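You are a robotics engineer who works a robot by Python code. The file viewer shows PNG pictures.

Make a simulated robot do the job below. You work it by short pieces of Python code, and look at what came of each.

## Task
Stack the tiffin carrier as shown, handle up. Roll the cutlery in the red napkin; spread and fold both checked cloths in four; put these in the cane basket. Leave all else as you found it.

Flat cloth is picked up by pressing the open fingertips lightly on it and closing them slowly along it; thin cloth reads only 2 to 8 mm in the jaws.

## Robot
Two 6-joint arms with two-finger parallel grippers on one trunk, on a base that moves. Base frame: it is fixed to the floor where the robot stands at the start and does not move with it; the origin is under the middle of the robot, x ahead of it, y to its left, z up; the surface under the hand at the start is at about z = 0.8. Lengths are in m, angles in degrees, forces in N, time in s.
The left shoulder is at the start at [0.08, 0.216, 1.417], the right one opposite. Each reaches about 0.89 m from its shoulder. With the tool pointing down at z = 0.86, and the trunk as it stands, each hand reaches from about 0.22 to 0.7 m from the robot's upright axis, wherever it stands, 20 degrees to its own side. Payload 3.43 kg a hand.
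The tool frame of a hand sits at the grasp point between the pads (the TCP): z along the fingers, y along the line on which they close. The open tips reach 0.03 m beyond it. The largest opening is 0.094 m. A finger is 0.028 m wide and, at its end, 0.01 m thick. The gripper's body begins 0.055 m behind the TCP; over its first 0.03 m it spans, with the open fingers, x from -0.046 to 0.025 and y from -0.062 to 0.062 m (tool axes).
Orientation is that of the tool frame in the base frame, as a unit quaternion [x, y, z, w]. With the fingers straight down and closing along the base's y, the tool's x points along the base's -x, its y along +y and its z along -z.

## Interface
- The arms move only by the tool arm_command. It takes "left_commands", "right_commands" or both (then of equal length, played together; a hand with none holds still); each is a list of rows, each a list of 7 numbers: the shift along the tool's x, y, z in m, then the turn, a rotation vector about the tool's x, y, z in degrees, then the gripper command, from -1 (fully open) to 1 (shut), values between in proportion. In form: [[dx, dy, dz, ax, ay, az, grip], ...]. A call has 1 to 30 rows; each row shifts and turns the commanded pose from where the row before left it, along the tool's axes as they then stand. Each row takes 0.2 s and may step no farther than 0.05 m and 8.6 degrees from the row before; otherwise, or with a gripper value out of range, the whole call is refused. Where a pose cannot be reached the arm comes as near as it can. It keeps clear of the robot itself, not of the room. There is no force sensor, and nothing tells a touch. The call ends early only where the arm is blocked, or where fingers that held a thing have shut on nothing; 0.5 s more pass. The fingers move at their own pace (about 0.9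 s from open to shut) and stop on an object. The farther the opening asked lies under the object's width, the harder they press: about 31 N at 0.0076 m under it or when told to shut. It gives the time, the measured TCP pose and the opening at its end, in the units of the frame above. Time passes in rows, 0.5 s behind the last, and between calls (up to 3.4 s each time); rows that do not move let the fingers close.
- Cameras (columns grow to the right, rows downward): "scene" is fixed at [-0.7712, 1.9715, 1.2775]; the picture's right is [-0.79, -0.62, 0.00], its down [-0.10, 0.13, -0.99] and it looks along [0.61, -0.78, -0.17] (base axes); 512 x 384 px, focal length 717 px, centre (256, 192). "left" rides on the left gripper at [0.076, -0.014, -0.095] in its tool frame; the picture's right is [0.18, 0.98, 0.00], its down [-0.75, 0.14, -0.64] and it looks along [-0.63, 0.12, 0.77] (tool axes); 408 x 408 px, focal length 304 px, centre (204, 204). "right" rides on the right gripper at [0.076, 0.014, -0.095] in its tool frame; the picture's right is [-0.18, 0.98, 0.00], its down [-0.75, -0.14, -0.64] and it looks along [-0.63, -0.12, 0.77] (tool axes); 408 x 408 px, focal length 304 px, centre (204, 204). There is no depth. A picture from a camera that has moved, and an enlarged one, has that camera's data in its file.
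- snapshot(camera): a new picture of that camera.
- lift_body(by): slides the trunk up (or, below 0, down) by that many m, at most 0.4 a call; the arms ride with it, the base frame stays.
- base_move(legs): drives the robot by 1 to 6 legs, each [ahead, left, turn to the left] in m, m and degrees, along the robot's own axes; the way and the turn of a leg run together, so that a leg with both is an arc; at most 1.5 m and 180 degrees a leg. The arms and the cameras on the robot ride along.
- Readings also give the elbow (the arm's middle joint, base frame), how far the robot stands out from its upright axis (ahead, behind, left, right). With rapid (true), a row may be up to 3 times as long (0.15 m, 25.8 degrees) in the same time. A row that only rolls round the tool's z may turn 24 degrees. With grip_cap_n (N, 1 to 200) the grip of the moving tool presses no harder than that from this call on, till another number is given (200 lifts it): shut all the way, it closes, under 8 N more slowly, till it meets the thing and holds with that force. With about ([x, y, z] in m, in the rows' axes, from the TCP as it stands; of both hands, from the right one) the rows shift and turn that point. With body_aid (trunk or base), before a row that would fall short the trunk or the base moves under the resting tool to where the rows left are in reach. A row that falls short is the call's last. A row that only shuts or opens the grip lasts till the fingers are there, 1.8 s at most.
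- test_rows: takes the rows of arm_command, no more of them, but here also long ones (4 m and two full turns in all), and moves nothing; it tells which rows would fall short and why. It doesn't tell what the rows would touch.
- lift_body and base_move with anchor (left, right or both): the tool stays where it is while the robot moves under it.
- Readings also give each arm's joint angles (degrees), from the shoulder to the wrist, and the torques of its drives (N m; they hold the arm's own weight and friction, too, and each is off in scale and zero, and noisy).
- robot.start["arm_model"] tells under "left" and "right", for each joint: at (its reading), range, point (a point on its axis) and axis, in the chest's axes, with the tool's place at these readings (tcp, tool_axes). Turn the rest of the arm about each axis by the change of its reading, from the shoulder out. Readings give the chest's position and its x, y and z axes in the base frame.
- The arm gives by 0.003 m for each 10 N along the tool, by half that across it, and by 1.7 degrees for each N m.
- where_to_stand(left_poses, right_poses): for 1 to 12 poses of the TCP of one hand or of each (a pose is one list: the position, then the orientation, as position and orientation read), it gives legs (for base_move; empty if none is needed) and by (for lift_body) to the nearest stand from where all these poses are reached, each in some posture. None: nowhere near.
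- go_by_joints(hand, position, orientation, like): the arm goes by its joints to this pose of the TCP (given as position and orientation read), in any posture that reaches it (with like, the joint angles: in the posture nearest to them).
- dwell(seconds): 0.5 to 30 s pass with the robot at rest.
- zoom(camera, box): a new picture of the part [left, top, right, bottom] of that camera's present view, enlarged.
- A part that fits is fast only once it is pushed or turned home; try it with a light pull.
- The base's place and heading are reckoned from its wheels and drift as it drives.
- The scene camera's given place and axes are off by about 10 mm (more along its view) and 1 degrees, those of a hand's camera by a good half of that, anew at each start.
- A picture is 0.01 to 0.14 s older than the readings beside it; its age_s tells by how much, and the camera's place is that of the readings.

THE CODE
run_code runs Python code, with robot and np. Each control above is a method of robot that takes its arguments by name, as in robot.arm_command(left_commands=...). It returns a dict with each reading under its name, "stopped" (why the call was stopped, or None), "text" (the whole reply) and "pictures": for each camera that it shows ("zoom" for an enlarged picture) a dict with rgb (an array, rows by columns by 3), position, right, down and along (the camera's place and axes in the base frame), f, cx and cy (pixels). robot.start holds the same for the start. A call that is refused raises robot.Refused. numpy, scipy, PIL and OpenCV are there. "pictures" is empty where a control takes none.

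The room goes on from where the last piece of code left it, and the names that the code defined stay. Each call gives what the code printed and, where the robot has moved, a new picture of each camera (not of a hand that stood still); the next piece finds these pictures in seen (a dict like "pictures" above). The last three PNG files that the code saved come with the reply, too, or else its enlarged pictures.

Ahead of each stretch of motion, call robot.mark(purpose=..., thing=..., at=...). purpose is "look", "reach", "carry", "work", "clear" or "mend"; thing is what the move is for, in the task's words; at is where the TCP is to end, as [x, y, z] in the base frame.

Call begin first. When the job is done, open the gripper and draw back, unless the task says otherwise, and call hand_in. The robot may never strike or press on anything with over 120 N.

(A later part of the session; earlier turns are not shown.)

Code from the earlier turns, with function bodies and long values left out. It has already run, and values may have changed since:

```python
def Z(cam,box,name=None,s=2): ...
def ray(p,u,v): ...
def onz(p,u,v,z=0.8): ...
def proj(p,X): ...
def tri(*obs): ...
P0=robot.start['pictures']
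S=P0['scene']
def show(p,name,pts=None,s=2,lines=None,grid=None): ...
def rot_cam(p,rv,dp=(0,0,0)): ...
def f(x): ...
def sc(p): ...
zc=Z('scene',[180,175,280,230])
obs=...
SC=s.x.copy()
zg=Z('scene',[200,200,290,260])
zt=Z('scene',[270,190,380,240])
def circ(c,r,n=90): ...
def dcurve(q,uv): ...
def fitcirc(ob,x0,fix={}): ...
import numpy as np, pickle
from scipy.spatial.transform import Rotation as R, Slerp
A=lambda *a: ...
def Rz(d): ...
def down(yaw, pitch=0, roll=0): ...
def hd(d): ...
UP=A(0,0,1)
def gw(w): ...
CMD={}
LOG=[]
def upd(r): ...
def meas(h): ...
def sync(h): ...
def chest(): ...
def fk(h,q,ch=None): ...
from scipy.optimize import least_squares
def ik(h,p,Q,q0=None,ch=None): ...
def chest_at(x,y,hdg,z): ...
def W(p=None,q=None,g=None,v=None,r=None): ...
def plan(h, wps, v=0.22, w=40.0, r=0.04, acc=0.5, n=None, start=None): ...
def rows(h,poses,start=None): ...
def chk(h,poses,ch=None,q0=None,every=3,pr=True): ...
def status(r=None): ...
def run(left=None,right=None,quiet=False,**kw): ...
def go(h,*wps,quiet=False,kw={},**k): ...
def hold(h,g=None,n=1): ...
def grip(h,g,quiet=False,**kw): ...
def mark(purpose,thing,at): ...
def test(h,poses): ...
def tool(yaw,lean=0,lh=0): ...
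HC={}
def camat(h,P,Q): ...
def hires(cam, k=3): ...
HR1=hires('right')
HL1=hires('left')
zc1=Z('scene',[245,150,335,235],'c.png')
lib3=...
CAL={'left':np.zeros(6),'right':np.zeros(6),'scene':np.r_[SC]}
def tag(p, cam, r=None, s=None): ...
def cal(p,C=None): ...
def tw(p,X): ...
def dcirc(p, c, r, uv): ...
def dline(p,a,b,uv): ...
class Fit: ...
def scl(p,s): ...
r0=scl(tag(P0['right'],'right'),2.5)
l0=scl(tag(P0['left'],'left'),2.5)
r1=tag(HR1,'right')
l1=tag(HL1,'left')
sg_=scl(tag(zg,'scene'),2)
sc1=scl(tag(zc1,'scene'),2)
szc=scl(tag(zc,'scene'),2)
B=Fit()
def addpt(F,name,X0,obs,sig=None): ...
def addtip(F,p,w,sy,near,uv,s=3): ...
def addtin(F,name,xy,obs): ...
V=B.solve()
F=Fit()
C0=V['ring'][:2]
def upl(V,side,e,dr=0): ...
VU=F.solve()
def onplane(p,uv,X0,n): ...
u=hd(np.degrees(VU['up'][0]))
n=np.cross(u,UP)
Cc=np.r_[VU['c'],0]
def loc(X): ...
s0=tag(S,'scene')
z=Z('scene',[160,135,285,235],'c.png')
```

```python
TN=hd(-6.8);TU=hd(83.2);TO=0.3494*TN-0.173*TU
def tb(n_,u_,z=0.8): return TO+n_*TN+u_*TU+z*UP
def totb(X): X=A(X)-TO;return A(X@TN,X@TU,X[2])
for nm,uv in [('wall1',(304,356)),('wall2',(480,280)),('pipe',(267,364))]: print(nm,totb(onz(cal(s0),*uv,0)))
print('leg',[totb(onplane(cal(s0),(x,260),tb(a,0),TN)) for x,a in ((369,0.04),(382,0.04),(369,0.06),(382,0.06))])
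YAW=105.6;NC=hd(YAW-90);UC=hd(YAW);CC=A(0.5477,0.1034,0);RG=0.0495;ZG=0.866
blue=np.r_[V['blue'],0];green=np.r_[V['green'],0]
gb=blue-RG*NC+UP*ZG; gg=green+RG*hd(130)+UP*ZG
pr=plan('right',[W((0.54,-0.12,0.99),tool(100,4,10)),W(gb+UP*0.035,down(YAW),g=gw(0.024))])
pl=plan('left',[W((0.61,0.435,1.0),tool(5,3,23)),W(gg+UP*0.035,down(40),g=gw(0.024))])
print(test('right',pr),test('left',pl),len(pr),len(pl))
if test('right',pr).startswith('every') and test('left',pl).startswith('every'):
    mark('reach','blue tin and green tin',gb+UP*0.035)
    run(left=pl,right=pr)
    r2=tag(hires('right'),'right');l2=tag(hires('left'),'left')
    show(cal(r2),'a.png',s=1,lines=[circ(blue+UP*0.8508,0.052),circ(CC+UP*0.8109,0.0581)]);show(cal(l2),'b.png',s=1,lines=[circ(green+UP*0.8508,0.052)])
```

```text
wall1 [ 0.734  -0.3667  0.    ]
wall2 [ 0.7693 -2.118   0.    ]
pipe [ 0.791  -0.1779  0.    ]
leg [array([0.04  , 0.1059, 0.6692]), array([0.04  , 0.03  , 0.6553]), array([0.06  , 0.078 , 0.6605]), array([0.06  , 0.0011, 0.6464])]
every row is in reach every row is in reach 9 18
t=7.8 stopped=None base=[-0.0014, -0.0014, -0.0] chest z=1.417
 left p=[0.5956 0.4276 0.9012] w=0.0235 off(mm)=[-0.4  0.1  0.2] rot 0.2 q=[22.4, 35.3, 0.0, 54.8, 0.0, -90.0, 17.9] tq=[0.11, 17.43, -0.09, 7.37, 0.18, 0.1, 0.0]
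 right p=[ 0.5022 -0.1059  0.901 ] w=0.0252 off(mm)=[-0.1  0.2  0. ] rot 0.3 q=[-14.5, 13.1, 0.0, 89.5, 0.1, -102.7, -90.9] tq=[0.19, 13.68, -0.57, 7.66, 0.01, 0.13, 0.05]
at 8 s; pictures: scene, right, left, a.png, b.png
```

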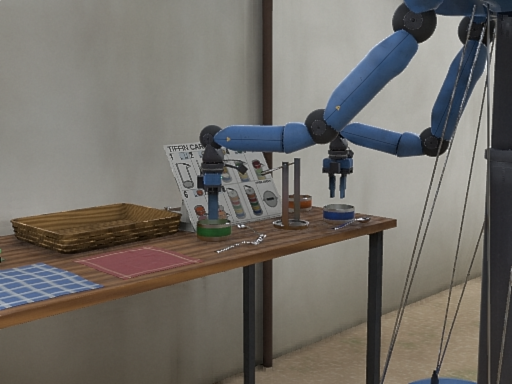

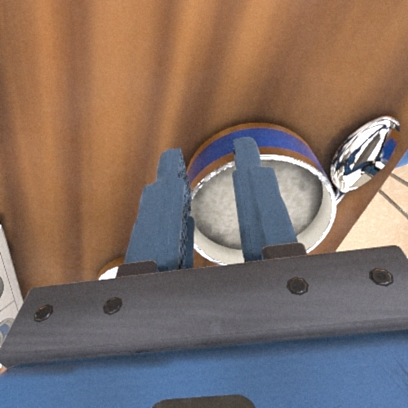

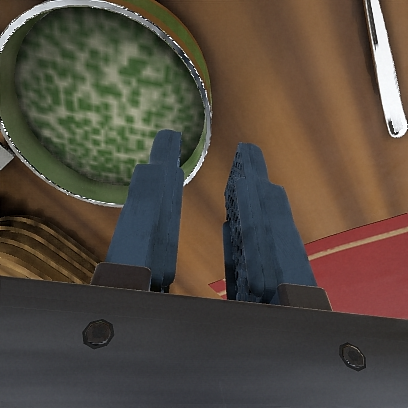

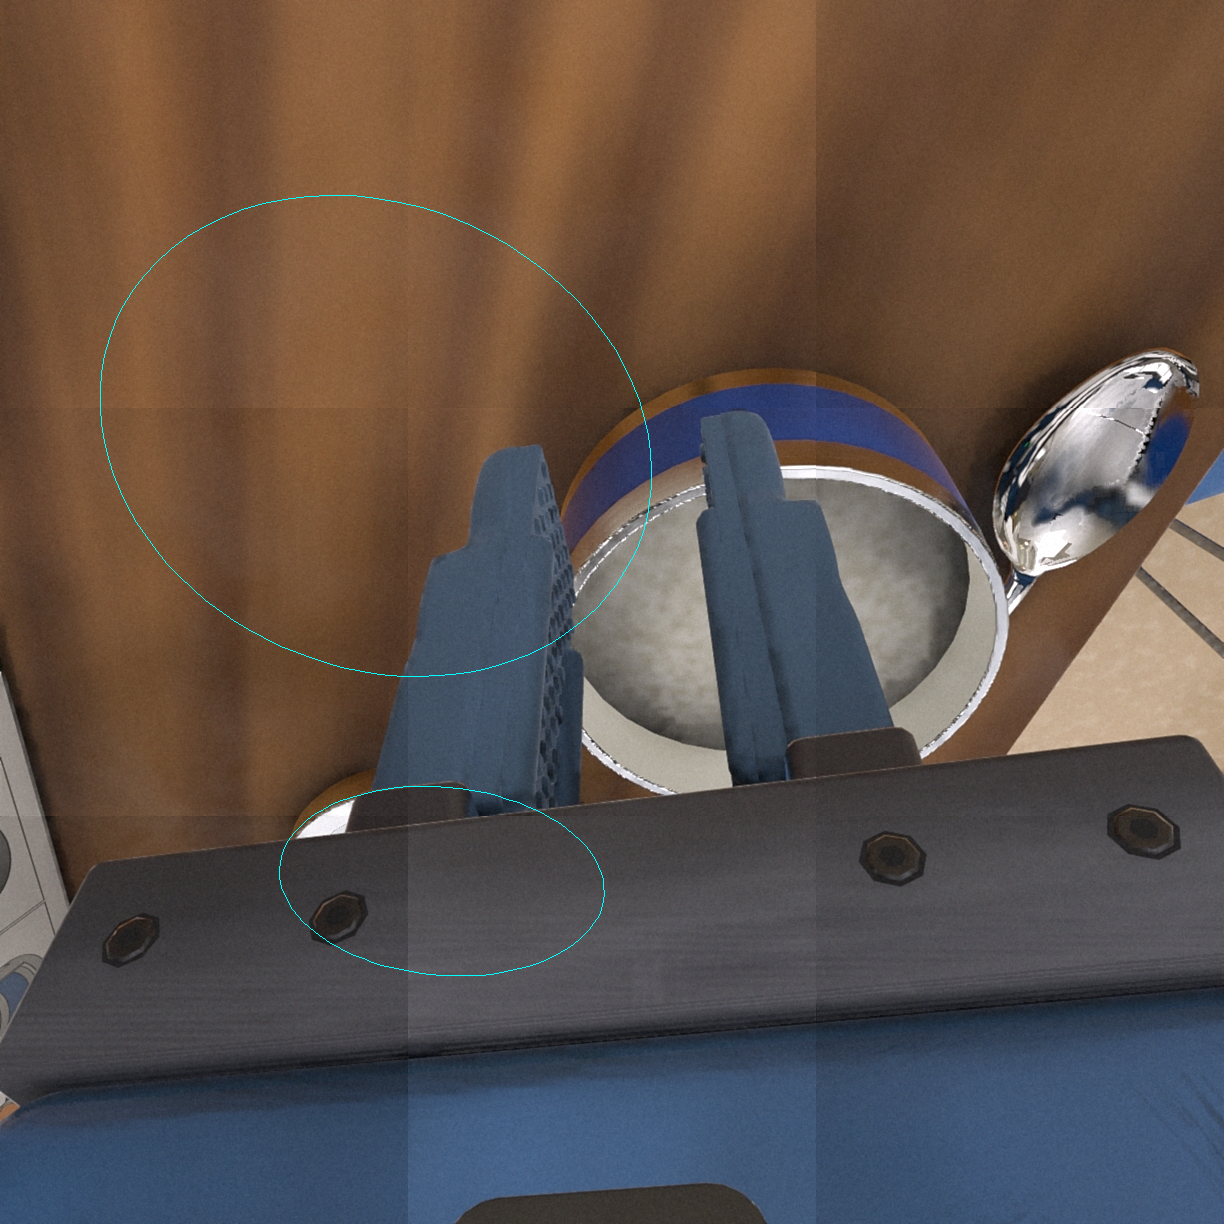

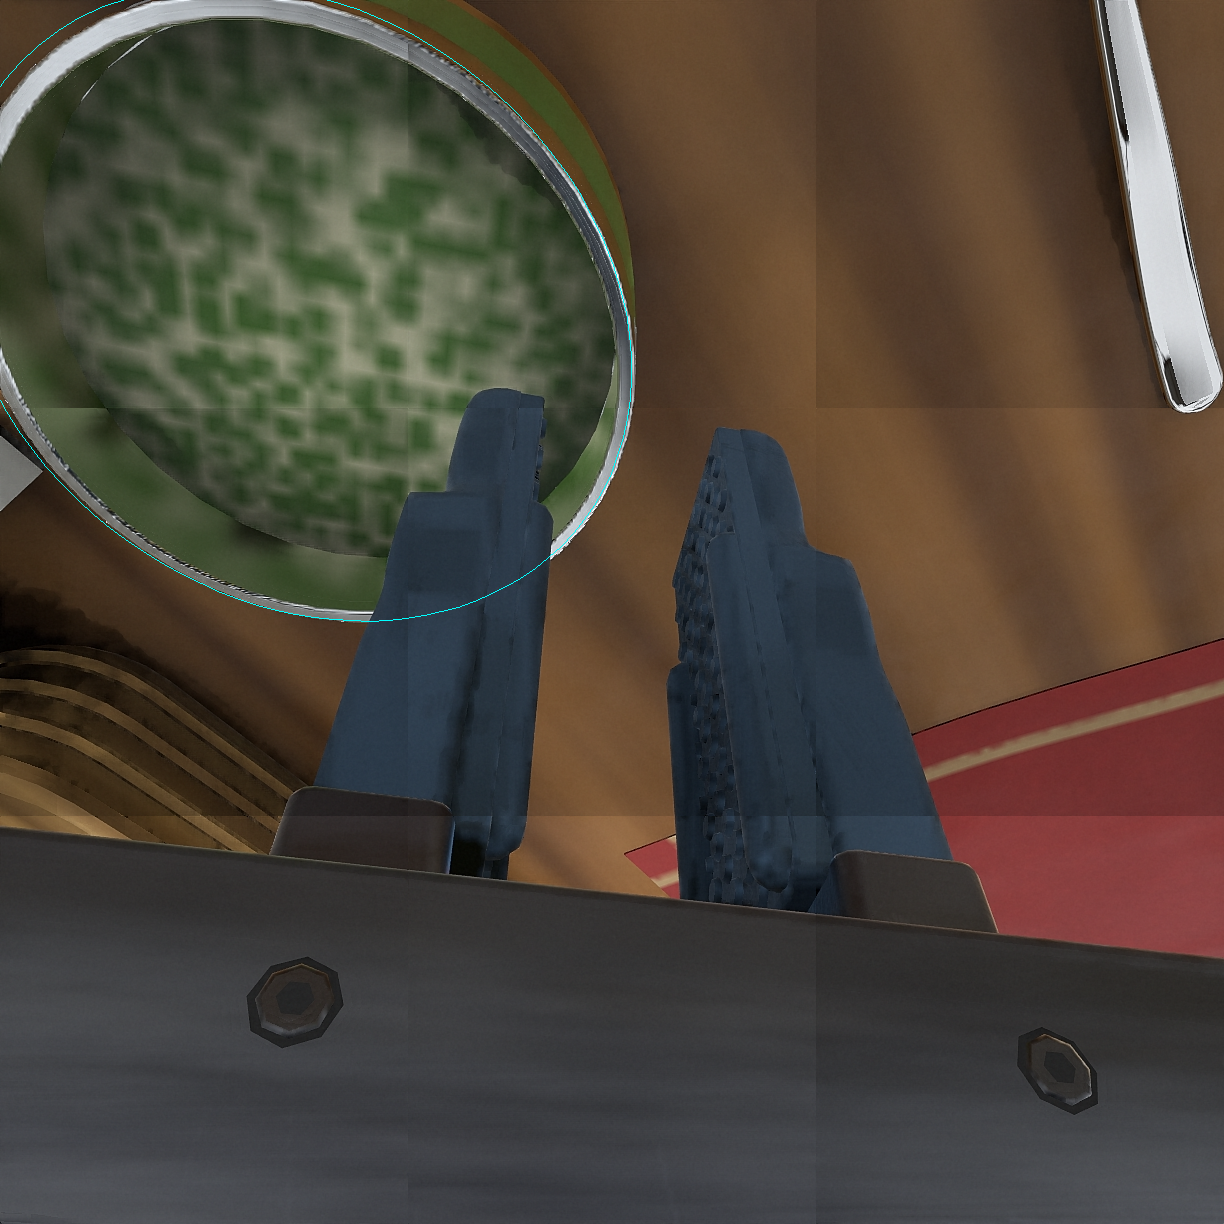

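```python
for p_,q_,g_ in pr: print(p_.round(3),end=' ')
print();print(LOG[-1]['text'])
zs=Z('scene',[270,165,390,245],'c.png');s2=scl(tag(zs,'scene'),2)
F=Fit();F.var('tin',V['tin'],[1e-4,5e-4])
addtin(F,'blue',(.48,-.03),[(r2,[(1011,620),(985,535),(900,482),(800,464),(680,470),(600,540),(600,760),(660,792),(950,738),(995,680)],2)])
addtin(F,'green',(.628,.39),[(l2,[(634,350),(600,215),(520,115),(420,45),(600,500),(330,619),(200,590),(80,505),(0,385),(0,105),(100,22)],2)])
V2=F.solve()
print('spoon tip',onz(cal(r2),1195,375,0.815))
show(cal(s2)|{'f':s2['f']/2,'cx':s2['cx']/2,'cy':s2['cy']/2},'c.png',lines=[circ(np.r_[V2['blue'],.8508],.052),circ(np.r_[V['orange'],.8508],.052),circ(CC+UP*0.8109,0.0581)])
```

```text
[ 0.643 -0.167  1.14 ] [ 0.626 -0.159  1.116] [ 0.603 -0.149  1.082] [ 0.58  -0.138  1.048] [ 0.557 -0.128  1.014] [ 0.536 -0.119  0.978] [ 0.519 -0.112  0.94 ] [ 0.507 -0.108  0.912] [ 0.502 -0.106  0.901] 
t: 7.8
left_position: [0.5956, 0.4276, 0.9012]
left_orientation: [-0.344, 0.939, 0.0, 0.0]
left_gripper_width: 0.0235
left_joint angles: [22.4, 35.3, 0.0, 54.8, 0.0, -90.0, 17.9]
left_joint torques: [0.11, 17.43, -0.09, 7.37, 0.18, 0.1, 0.0]
left_elbow: [0.302, 0.307, 1.143]
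right_position: [0.5022, -0.1059, 0.901]
right_orientation: [0.795, -0.606, -0.001, 0.0]
right_gripper_width: 0.0252
right_joint angles: [-14.5, 13.1, 0.0, 89.5, 0.1, -102.7, -90.9]
right_joint torques: [0.19, 13.68, -0.57, 7.66, 0.01, 0.13, 0.05]
right_elbow: [0.195, -0.186, 1.073]
left joints allow a turn about the tool's z of: [190.0, -150.0]
right joints allow a turn about the tool's z of: [260.0, -80.0]
trunk travel left (down, up): [-0.749, 0.091]
robot x, y, heading: [-0.0014, -0.0014, -0.0]
stands out: [0.65, 0.33, 0.48, 0.3]
chest position: [0.0001, 0.0, 1.4172]
chest axes: [[1.0, 0.0, -0.0001], [0.0, 1.0, 0.0], [0.0001, 0.0, 1.0]]
tin [0.052  0.8507] +- [0.0001 0.0003]
blue [ 0.4644 -0.0527] +- [0.0003 0.0004]
green [0.6278 0.3907] +- [0.0002 0.0002]
{'blue0': 2.7, 'green1': 1.6}
spoon tip [ 0.3772 -0.1144  0.815 ]
at 8 s; pictures: c.png
```

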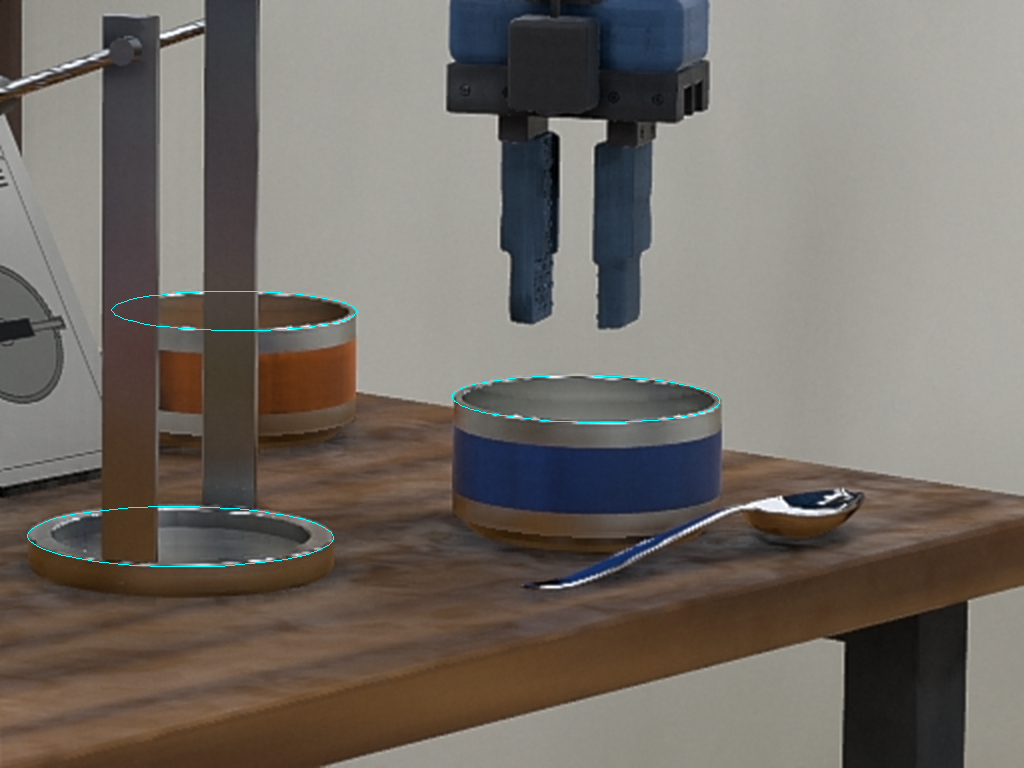

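```python
addtin(B,'blue2',(.464,-.053),[(r2,[(1011,620),(985,535),(900,482),(800,464),(680,470),(600,540),(600,760),(660,792),(950,738),(995,680)],3),(s2,[(453,399),(720,401),(587,375),(587,422)],2)])
addtin(B,'green',(.628,.39),[(l2,[(634,350),(600,215),(520,115),(420,45),(600,500),(330,619),(200,590),(80,505),(0,385),(0,105),(100,22)],3)])
V=B.solve(pr=False)
for k in ['left','right','scene','tin','blue2','green','ring','orange','yellow','red']: print(k,V[k])
print([ (n_,f_(V).round(1)) for n_,f_ in B.terms[-3:]])
for k in CAL: CAL[k]=V[k].copy()
blue=np.r_[V['blue2'],0];green=np.r_[V['green'],0]
gb=blue-RG*NC+UP*ZG; gg=green+RG*hd(130)+UP*ZG
mark('reach','blue tin',gb+UP*0.025)
go('right',W(gb+UP*0.04+0.012*NC),W(gb+UP*0.025))
r3=tag(hires('right'),'right');show(cal(r3),'a.png',s=1,lines=[circ(blue+UP*V['tin'][1],0.052)])
```

```text
left [ 0.0025  0.0083  0.0027 -0.0038  0.0006  0.0071]
right [-0.0068  0.0185 -0.0106  0.0075 -0.0046 -0.0097]
scene [-0.0074 -0.009  -0.0022  0.0018  0.0006 -0.0069]
tin [0.0521 0.8509]
blue2 [ 0.4644 -0.0529]
green [0.6276 0.3903]
ring [0.5475 0.1035 0.8109 0.0582]
orange [ 0.6957 -0.1456]
yellow [ 0.9125 -0.1648]
red [0.9803 0.0339]
[('blue260', array([ 0.2,  0.5, -1.6, -1. ,  5.3,  0.1, -0. , -0.3,  0.6,  0.4])), ('blue261', array([-0.1,  0.1,  0.2,  0. ])), ('green62', array([-0.3,  2. ,  0.6, -0.6, -0.8, -0.8,  1.9,  1.2, -1. ,  0.3, -0.8]))]
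t=9.2 stopped=None base=[-0.0014, -0.0014, -0.0] chest z=1.417
 left p=[0.5958 0.4275 0.9013] w=0.0235 off(mm)=[-0.2 -0.   0.3] rot 0.2 q=[22.4, 35.3, 0.0, 54.8, 0.0, -90.0, 17.8] tq=[0.1, 17.53, -0.07, 7.32, 0.15, 0.13, 0.07]
 right p=[ 0.417  -0.0662  0.8904] w=0.0252 off(mm)=[ 0.3 -0.  -0.6] rot 0.3 q=[-23.9, 2.3, 0.0, 101.4, 0.1, -103.7, -81.5] tq=[0.2, 9.75, -0.76, 7.58, 0.0, 0.04, -0.19]
at 9 s; pictures: scene, right, a.png
```

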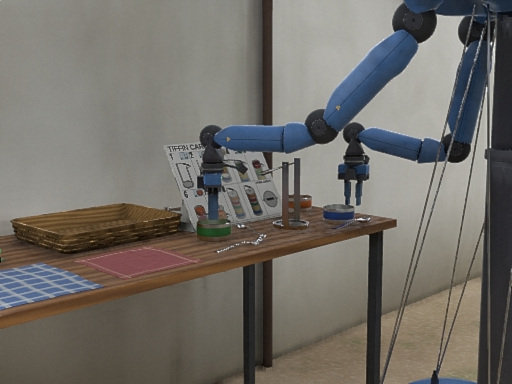

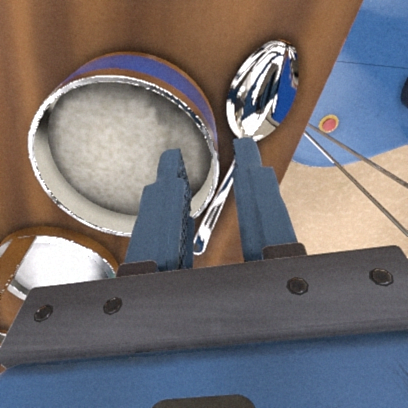

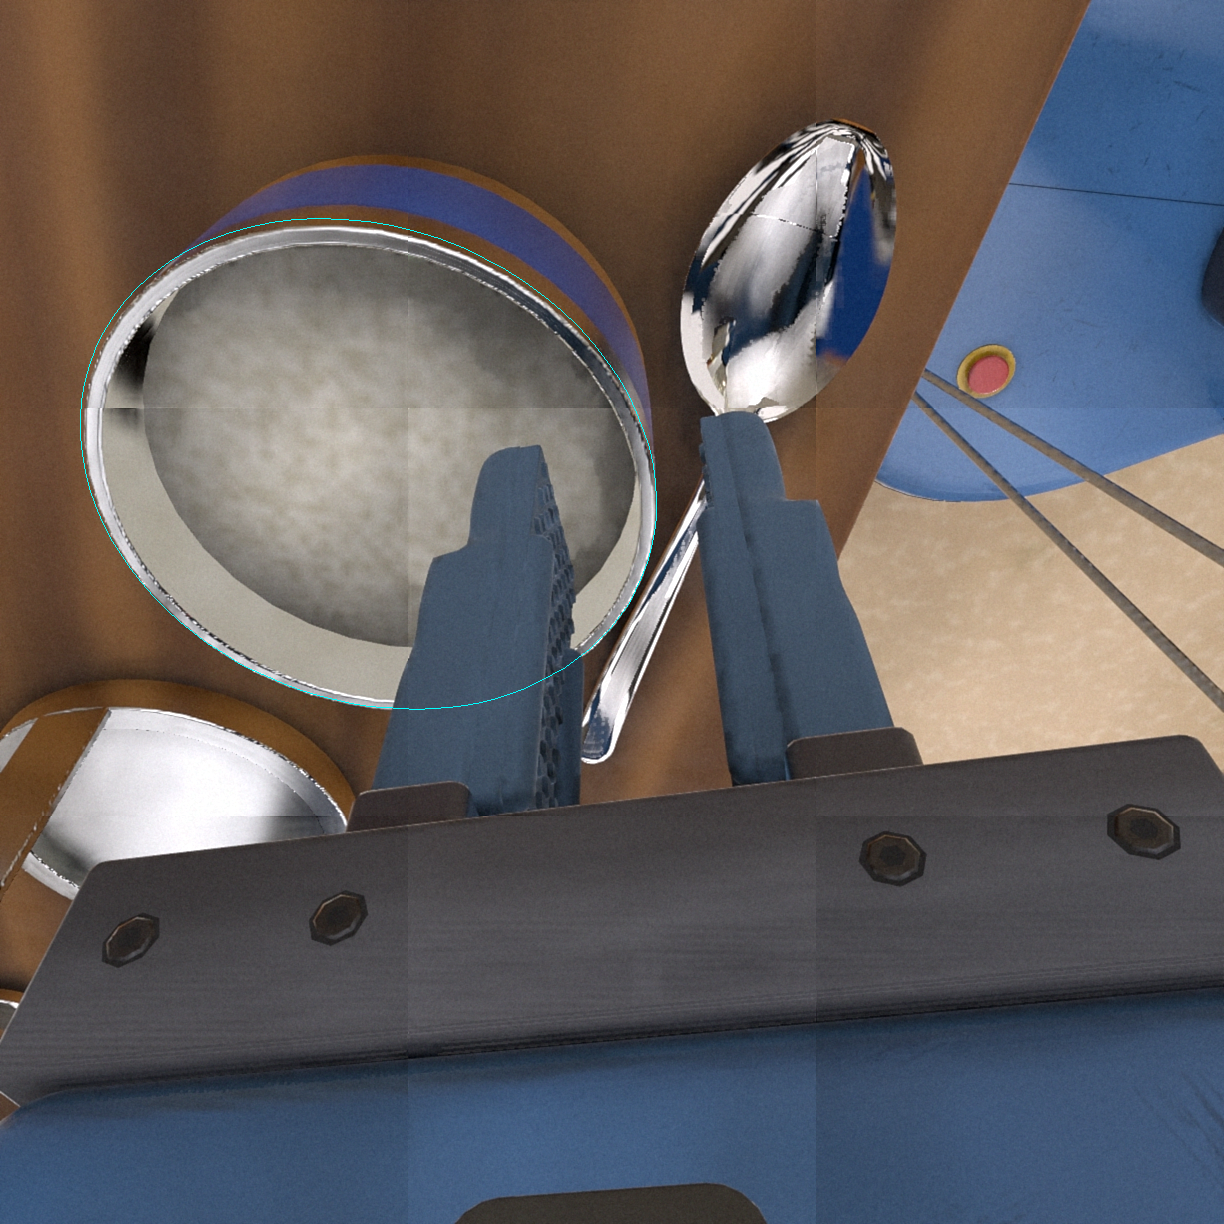

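```python
mark('reach','blue tin',gb)
ps=plan('right',[W(gb)],v=0.08); run(right=ps+[(ps[-1][0],ps[-1][1],1.0)])
def cf(n_,u_,z): return CC+n_*NC+u_*UC+z*UP
pre=cf(-0.065-RG,0,ZG+0.022)
mark('carry','blue tin',pre)
go('right',W(gb+UP*0.03,r=0.015),W(cf(-0.105-RG,-0.03,ZG+0.028)),W(pre),v=0.15)
r4=tag(hires('right'),'right');p,q=meas('right')
show(cal(r4),'a.png',s=1,lines=[circ(p+RG*NC+UP*(0.8509-ZG),0.052),circ(CC+UP*0.8109,0.0582)]+[np.array(upl(VU,s_,e_)) for s_ in(-1,1) for e_ in (-1,1)])
zs=Z('scene',[265,165,355,235]);show(cal(tag(zs,'scene')),'c.png',lines=[circ(p+RG*NC+UP*(0.8509-ZG),0.052),circ(CC+UP*0.8109,0.0582)])
```

```text
t=10.7 stopped=None base=[-0.0014, -0.0014, -0.0] chest z=1.417
 left p=[0.5956 0.4277 0.9012] w=0.0235 off(mm)=[-0.4  0.2  0.2] rot 0.2 q=[22.4, 35.3, 0.0, 54.8, 0.0, -90.0, 17.8] tq=[0.1, 17.9, -0.05, 7.07, 0.14, 0.13, 0.08]
 right p=[ 0.4163 -0.0666  0.8654] w=0.0044 off(mm)=[-0.4 -0.4 -0.6] rot 0.3 q=[-23.8, 1.9, 0.0, 97.3, 0.1, -99.4, -81.6] tq=[-0.02, 9.85, -0.82, 7.56, -0.16, 0.24, 0.02]
t=13.0 stopped=None base=[-0.0014, -0.0014, -0.0] chest z=1.417
 left p=[0.5957 0.4275 0.9011] w=0.0235 off(mm)=[-0.3 -0.   0.1] rot 0.1 q=[22.4, 35.3, 0.0, 54.8, 0.0, -90.0, 17.8] tq=[0.15, 17.99, -0.25, 7.26, 0.13, 0.15, 0.05]
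 right p=[0.4372 0.0728 0.8879] w=0.0044 off(mm)=[-0.2  0.2 -0.1] rot 0.3 q=[-39.0, 16.7, 0.0, 82.1, -0.2, -98.9, -66.4] tq=[-1.13, 16.04, -0.76, 8.96, -0.1, 0.39, -0.04]
at 13 s; pictures: scene, right, a.png, c.png
```

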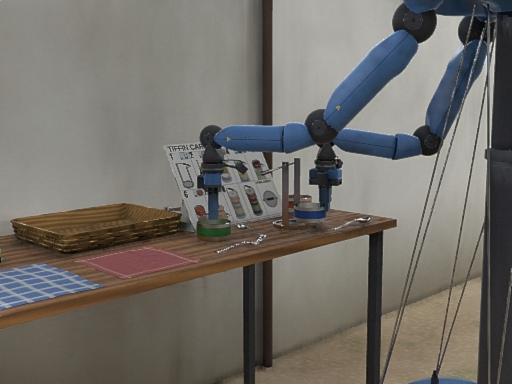

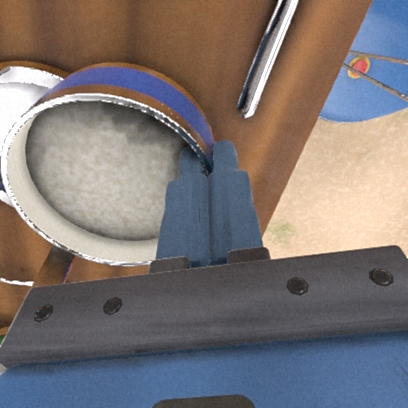

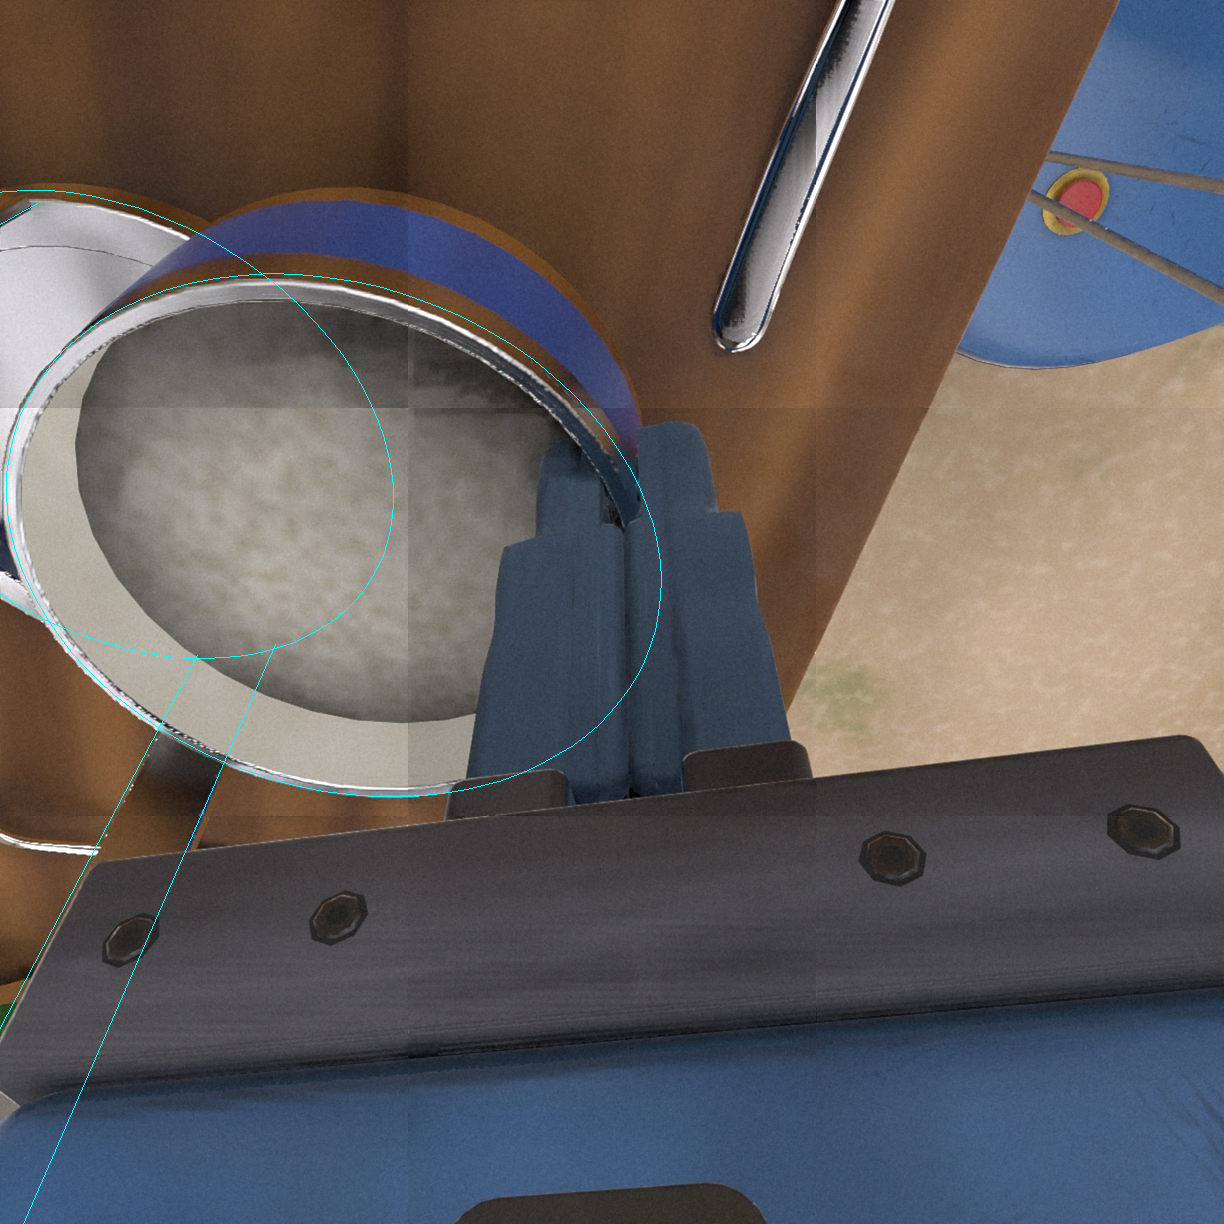

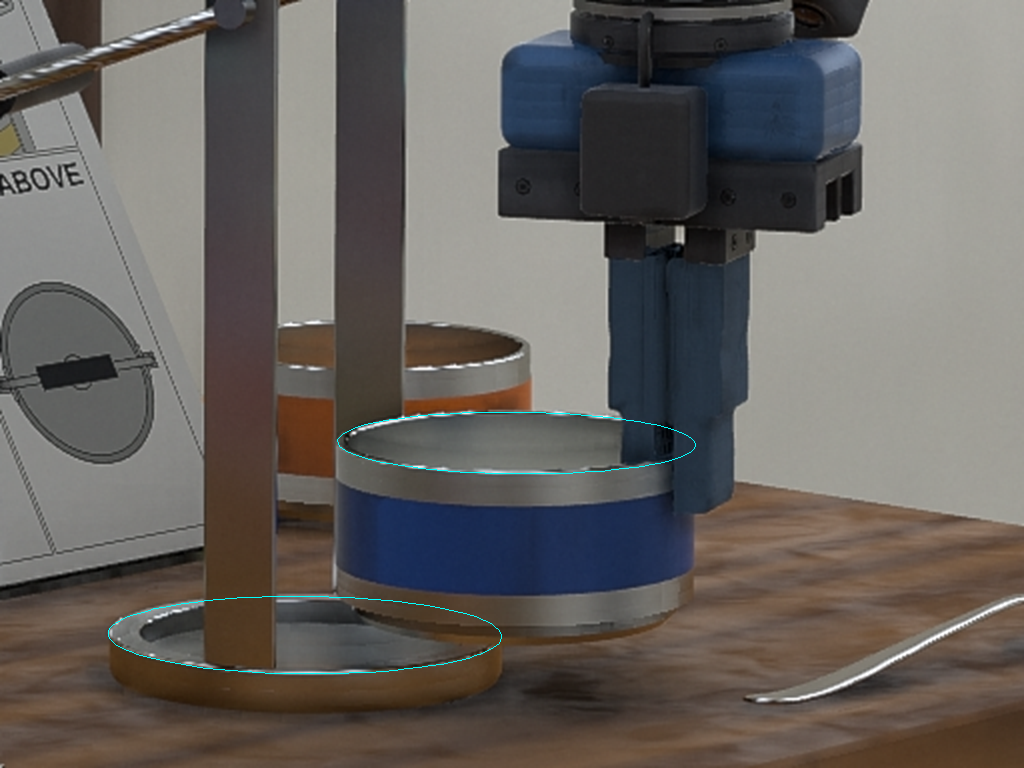

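```python
def tofc(X): X=np.r_[X[:2],0]-CC;return A(X@NC,X@UC)
ti=fitcirc([(cal(r4),[(270,280),(420,303),(540,375),(600,440),(4,480),(25,400),(90,330),(60,640),(160,730),(300,787),(420,793)],1)],np.r_[p[:2]+RG*NC[:2],0.873,0.052],{2:p[2]+0.8509-ZG})
ri=fitcirc([(cal(r4),[(45,200),(120,209),(185,237),(3,597),(38,618)],1)],np.r_[CC[:2],0.811,0.058],{2:0.8109,3:0.0575})
print(ti,tofc(ti[0]),ri,tofc(ri[0]))
du=tofc(ri[0])[1]-tofc(ti[0])[1];dn=tofc(ti[0])[0]+0.065;print(du,dn)
du=float(np.clip(du,-0.001,0.001))
tgt=cf(-RG-np.clip(dn,-.001,.001),du,ZG+0.004)
mark('carry','blue tin',tgt)
go('right',W(tgt+UP*0.017,r=0.004,v=0.07),W(tgt,v=0.03))
r5=tag(hires('right'),'right');p,q=meas('right')
show(cal(r5),'a.png',s=1)
zs=Z('scene',[265,185,325,235]);show(cal(tag(zs,'scene')),'c.png',lines=[circ(CC+UP*0.8549,0.052),circ(CC+UP*0.8109,0.0582)])
```

```text
(array([0.4858, 0.0862, 0.8728, 0.0515]), np.float64(1.2460160572954109)) [-0.0642  0.0001] (array([0.5484, 0.1042, 0.8109, 0.0575]), np.float64(1.0980569327482836)) [0.0009 0.0006]
0.00047482665172856806 0.0007848503738198814
t=14.8 stopped=None base=[-0.0014, -0.0014, -0.0] chest z=1.417
 left p=[0.5957 0.4276 0.9012] w=0.0235 off(mm)=[-0.3  0.1  0.2] rot 0.2 q=[22.4, 35.3, 0.0, 54.8, 0.0, -90.0, 17.8] tq=[0.31, 18.34, -0.02, 6.91, 0.15, 0.2, 0.04]
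 right p=[0.4997 0.0909 0.8712] w=0.0044 off(mm)=[0.6 0.6 1.2] rot 0.3 q=[-36.2, 27.8, 0.0, 62.2, -0.1, -89.8, -69.2] tq=[-0.25, 17.7, -0.34, 7.1, -0.08, 0.05, -0.1]
at 15 s; pictures: scene, right, a.png, c.png
```

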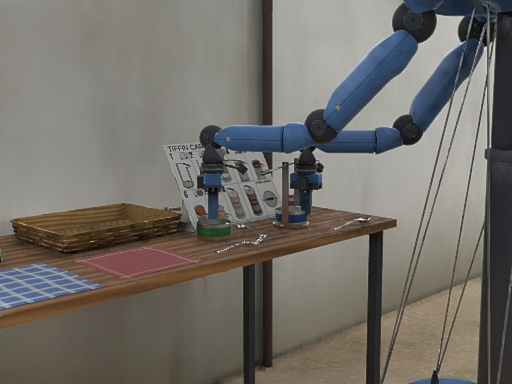

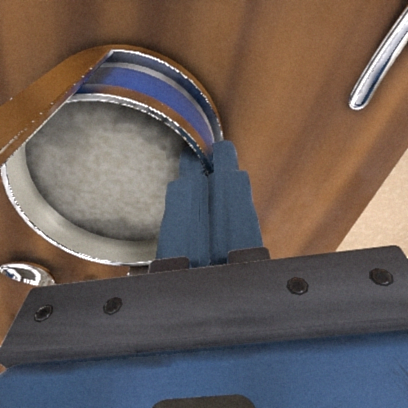

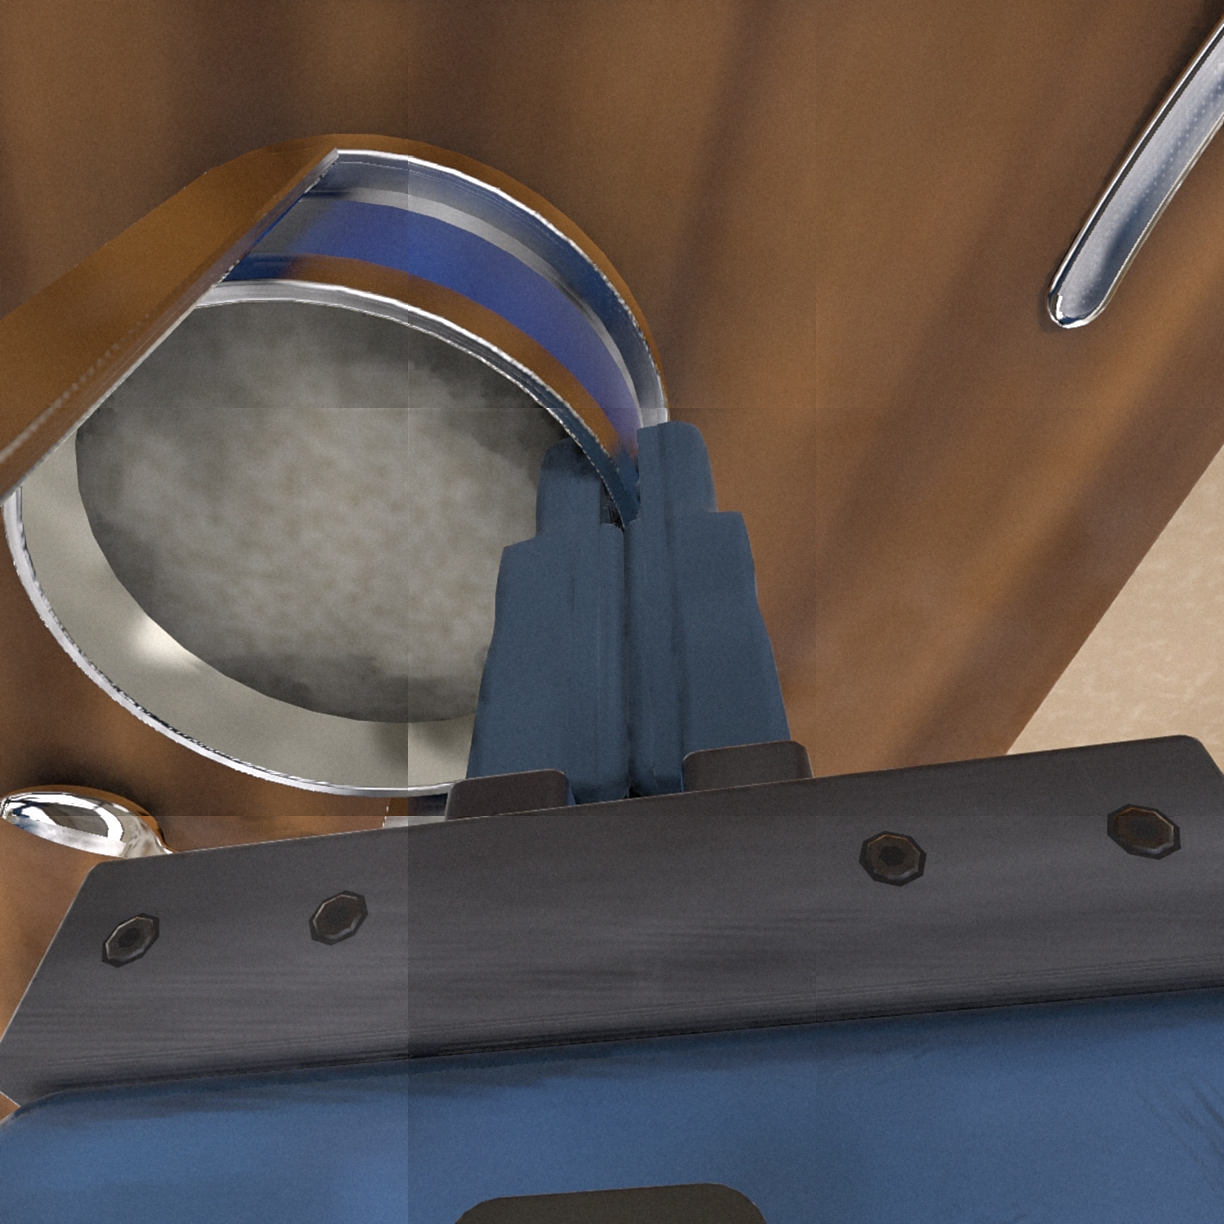

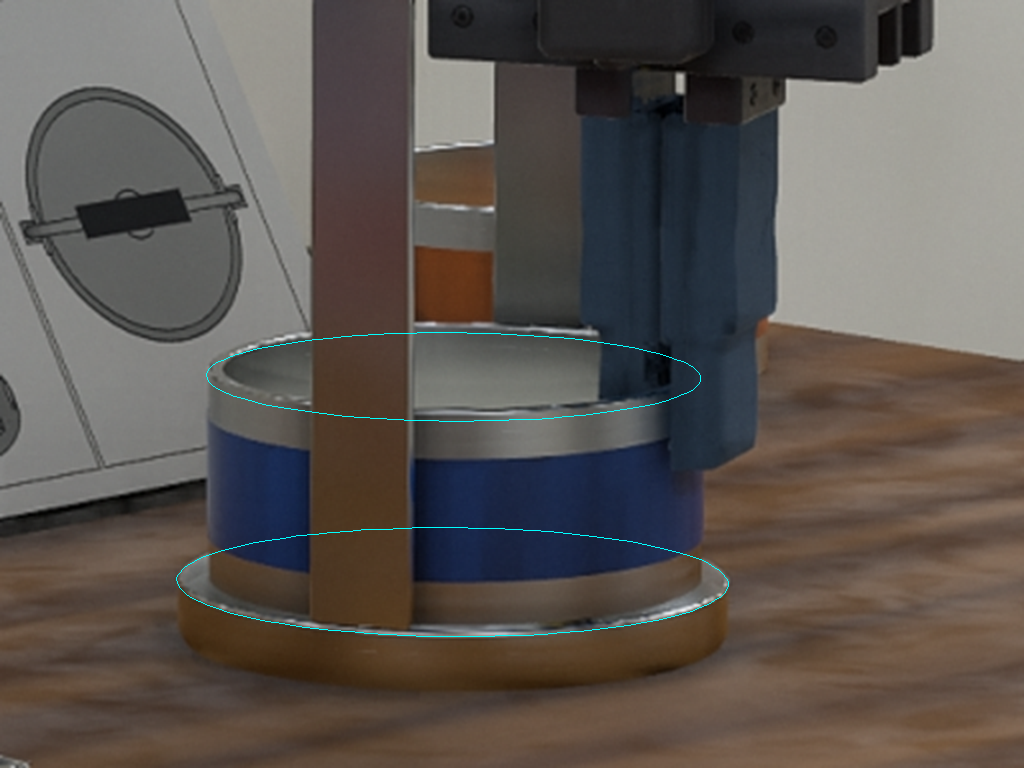

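```python
mark('clear','blue tin',cf(-0.16,-0.03,0.95))
grip('right',gw(0.02),quiet=True)
p=CMD['right'][0]
pr=plan('right',[W(p+UP*0.032,r=0.012),W(cf(-0.16,-0.03,0.95))],v=0.16)
pl=plan('left',[W(gg)],v=0.08)
run(right=pr,left=pl)
mark('reach','green tin',gg)
grip('left',1.0)
es=tri((cal(r3),986,371),(cal(r4),1077,202));print('estop',es)
for z_ in (es[0][2]-0.05,es[0][2]-0.1):
    print([onz(cal(r3),*uv,z_)[:2].round(3) for uv in [(878,483),(920,498),(970,502),(1040,493),(1120,470),(1220,437)]],[onz(cal(r4),*uv,z_)[:2].round(3) for uv in [(958,352),(1030,369),(1120,360),(1220,328)]],[onz(cal(r2),*uv,z_)[:2].round(3) for uv in [(1192,502),(1222,498)]])
zs=Z('scene',[260,150,340,235]);show(cal(tag(zs,'scene')),'c.png',lines=[circ(CC+UP*0.857,0.052),circ(CC+UP*0.8109,0.0582)])
r6=tag(hires('right'),'right');show(cal(r6),'a.png',s=1,lines=[circ(CC+UP*0.857,0.052)])
Z('scene',[340,260,512,384],'b.png')
```

```text
t=17.3 stopped=None base=[-0.0014, -0.0014, -0.0] chest z=1.417
 left p=[0.5953 0.4285 0.8663] w=0.0235 off(mm)=[-0.4  0.3  0.3] rot 0.2 q=[22.5, 37.0, 0.0, 45.4, 0.0, -82.4, 17.7] tq=[0.12, 17.48, -0.19, 7.35, 0.12, 0.14, 0.08]
 right p=[0.4008 0.031  0.9499] w=0.0204 off(mm)=[-0.9 -0.5 -0.1] rot 0.4 q=[-37.6, 9.6, 0.0, 103.2, -0.1, -112.5, -67.8] tq=[0.1, 12.67, -0.9, 6.54, -0.03, 0.06, -0.05]
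t=18.0 stopped=None base=[-0.0014, -0.0014, -0.0] chest z=1.417
 left p=[0.5954 0.4286 0.866 ] w=0.0044 off(mm)=[-0.3  0.4  0. ] rot 0.2 q=[22.4, 37.0, 0.0, 45.4, 0.0, -82.3, 17.7] tq=[-0.07, 18.02, -0.2, 7.36, 0.17, 0.13, 0.04]
 right p=[0.4013 0.0314 0.9496] w=0.0204 off(mm)=[-0.4 -0.1 -0.4] rot 0.3 q=[-37.6, 9.7, 0.0, 103.0, -0.1, -112.6, -67.8] tq=[-0.25, 12.72, -0.96, 6.94, 0.04, 0.14, 0.01]
estop (array([0.0832, 0.1444, 0.2708]), [0.0011517721215239963, 0.001151772121524044])
[array([0.123, 0.288]), array([0.076, 0.301]), array([0.025, 0.301]), array([-0.04 ,  0.284]), array([-0.108,  0.252]), array([-0.187,  0.209])] [array([0.113, 0.285]), array([0.043, 0.295]), array([-0.033,  0.279]), array([-0.107,  0.243])] [array([-0.12 ,  0.247]), array([-0.148,  0.24 ])]
[array([0.103, 0.316]), array([0.053, 0.33 ]), array([-0.001,  0.33 ]), array([-0.071,  0.312]), array([-0.143,  0.278]), array([-0.227,  0.232])] [array([0.091, 0.304]), array([0.017, 0.314]), array([-0.065,  0.298]), array([-0.143,  0.259])] [array([-0.161,  0.275]), array([-0.19 ,  0.267])]
at 18 s; pictures: scene, right, left, c.png, a.png, b.png
```

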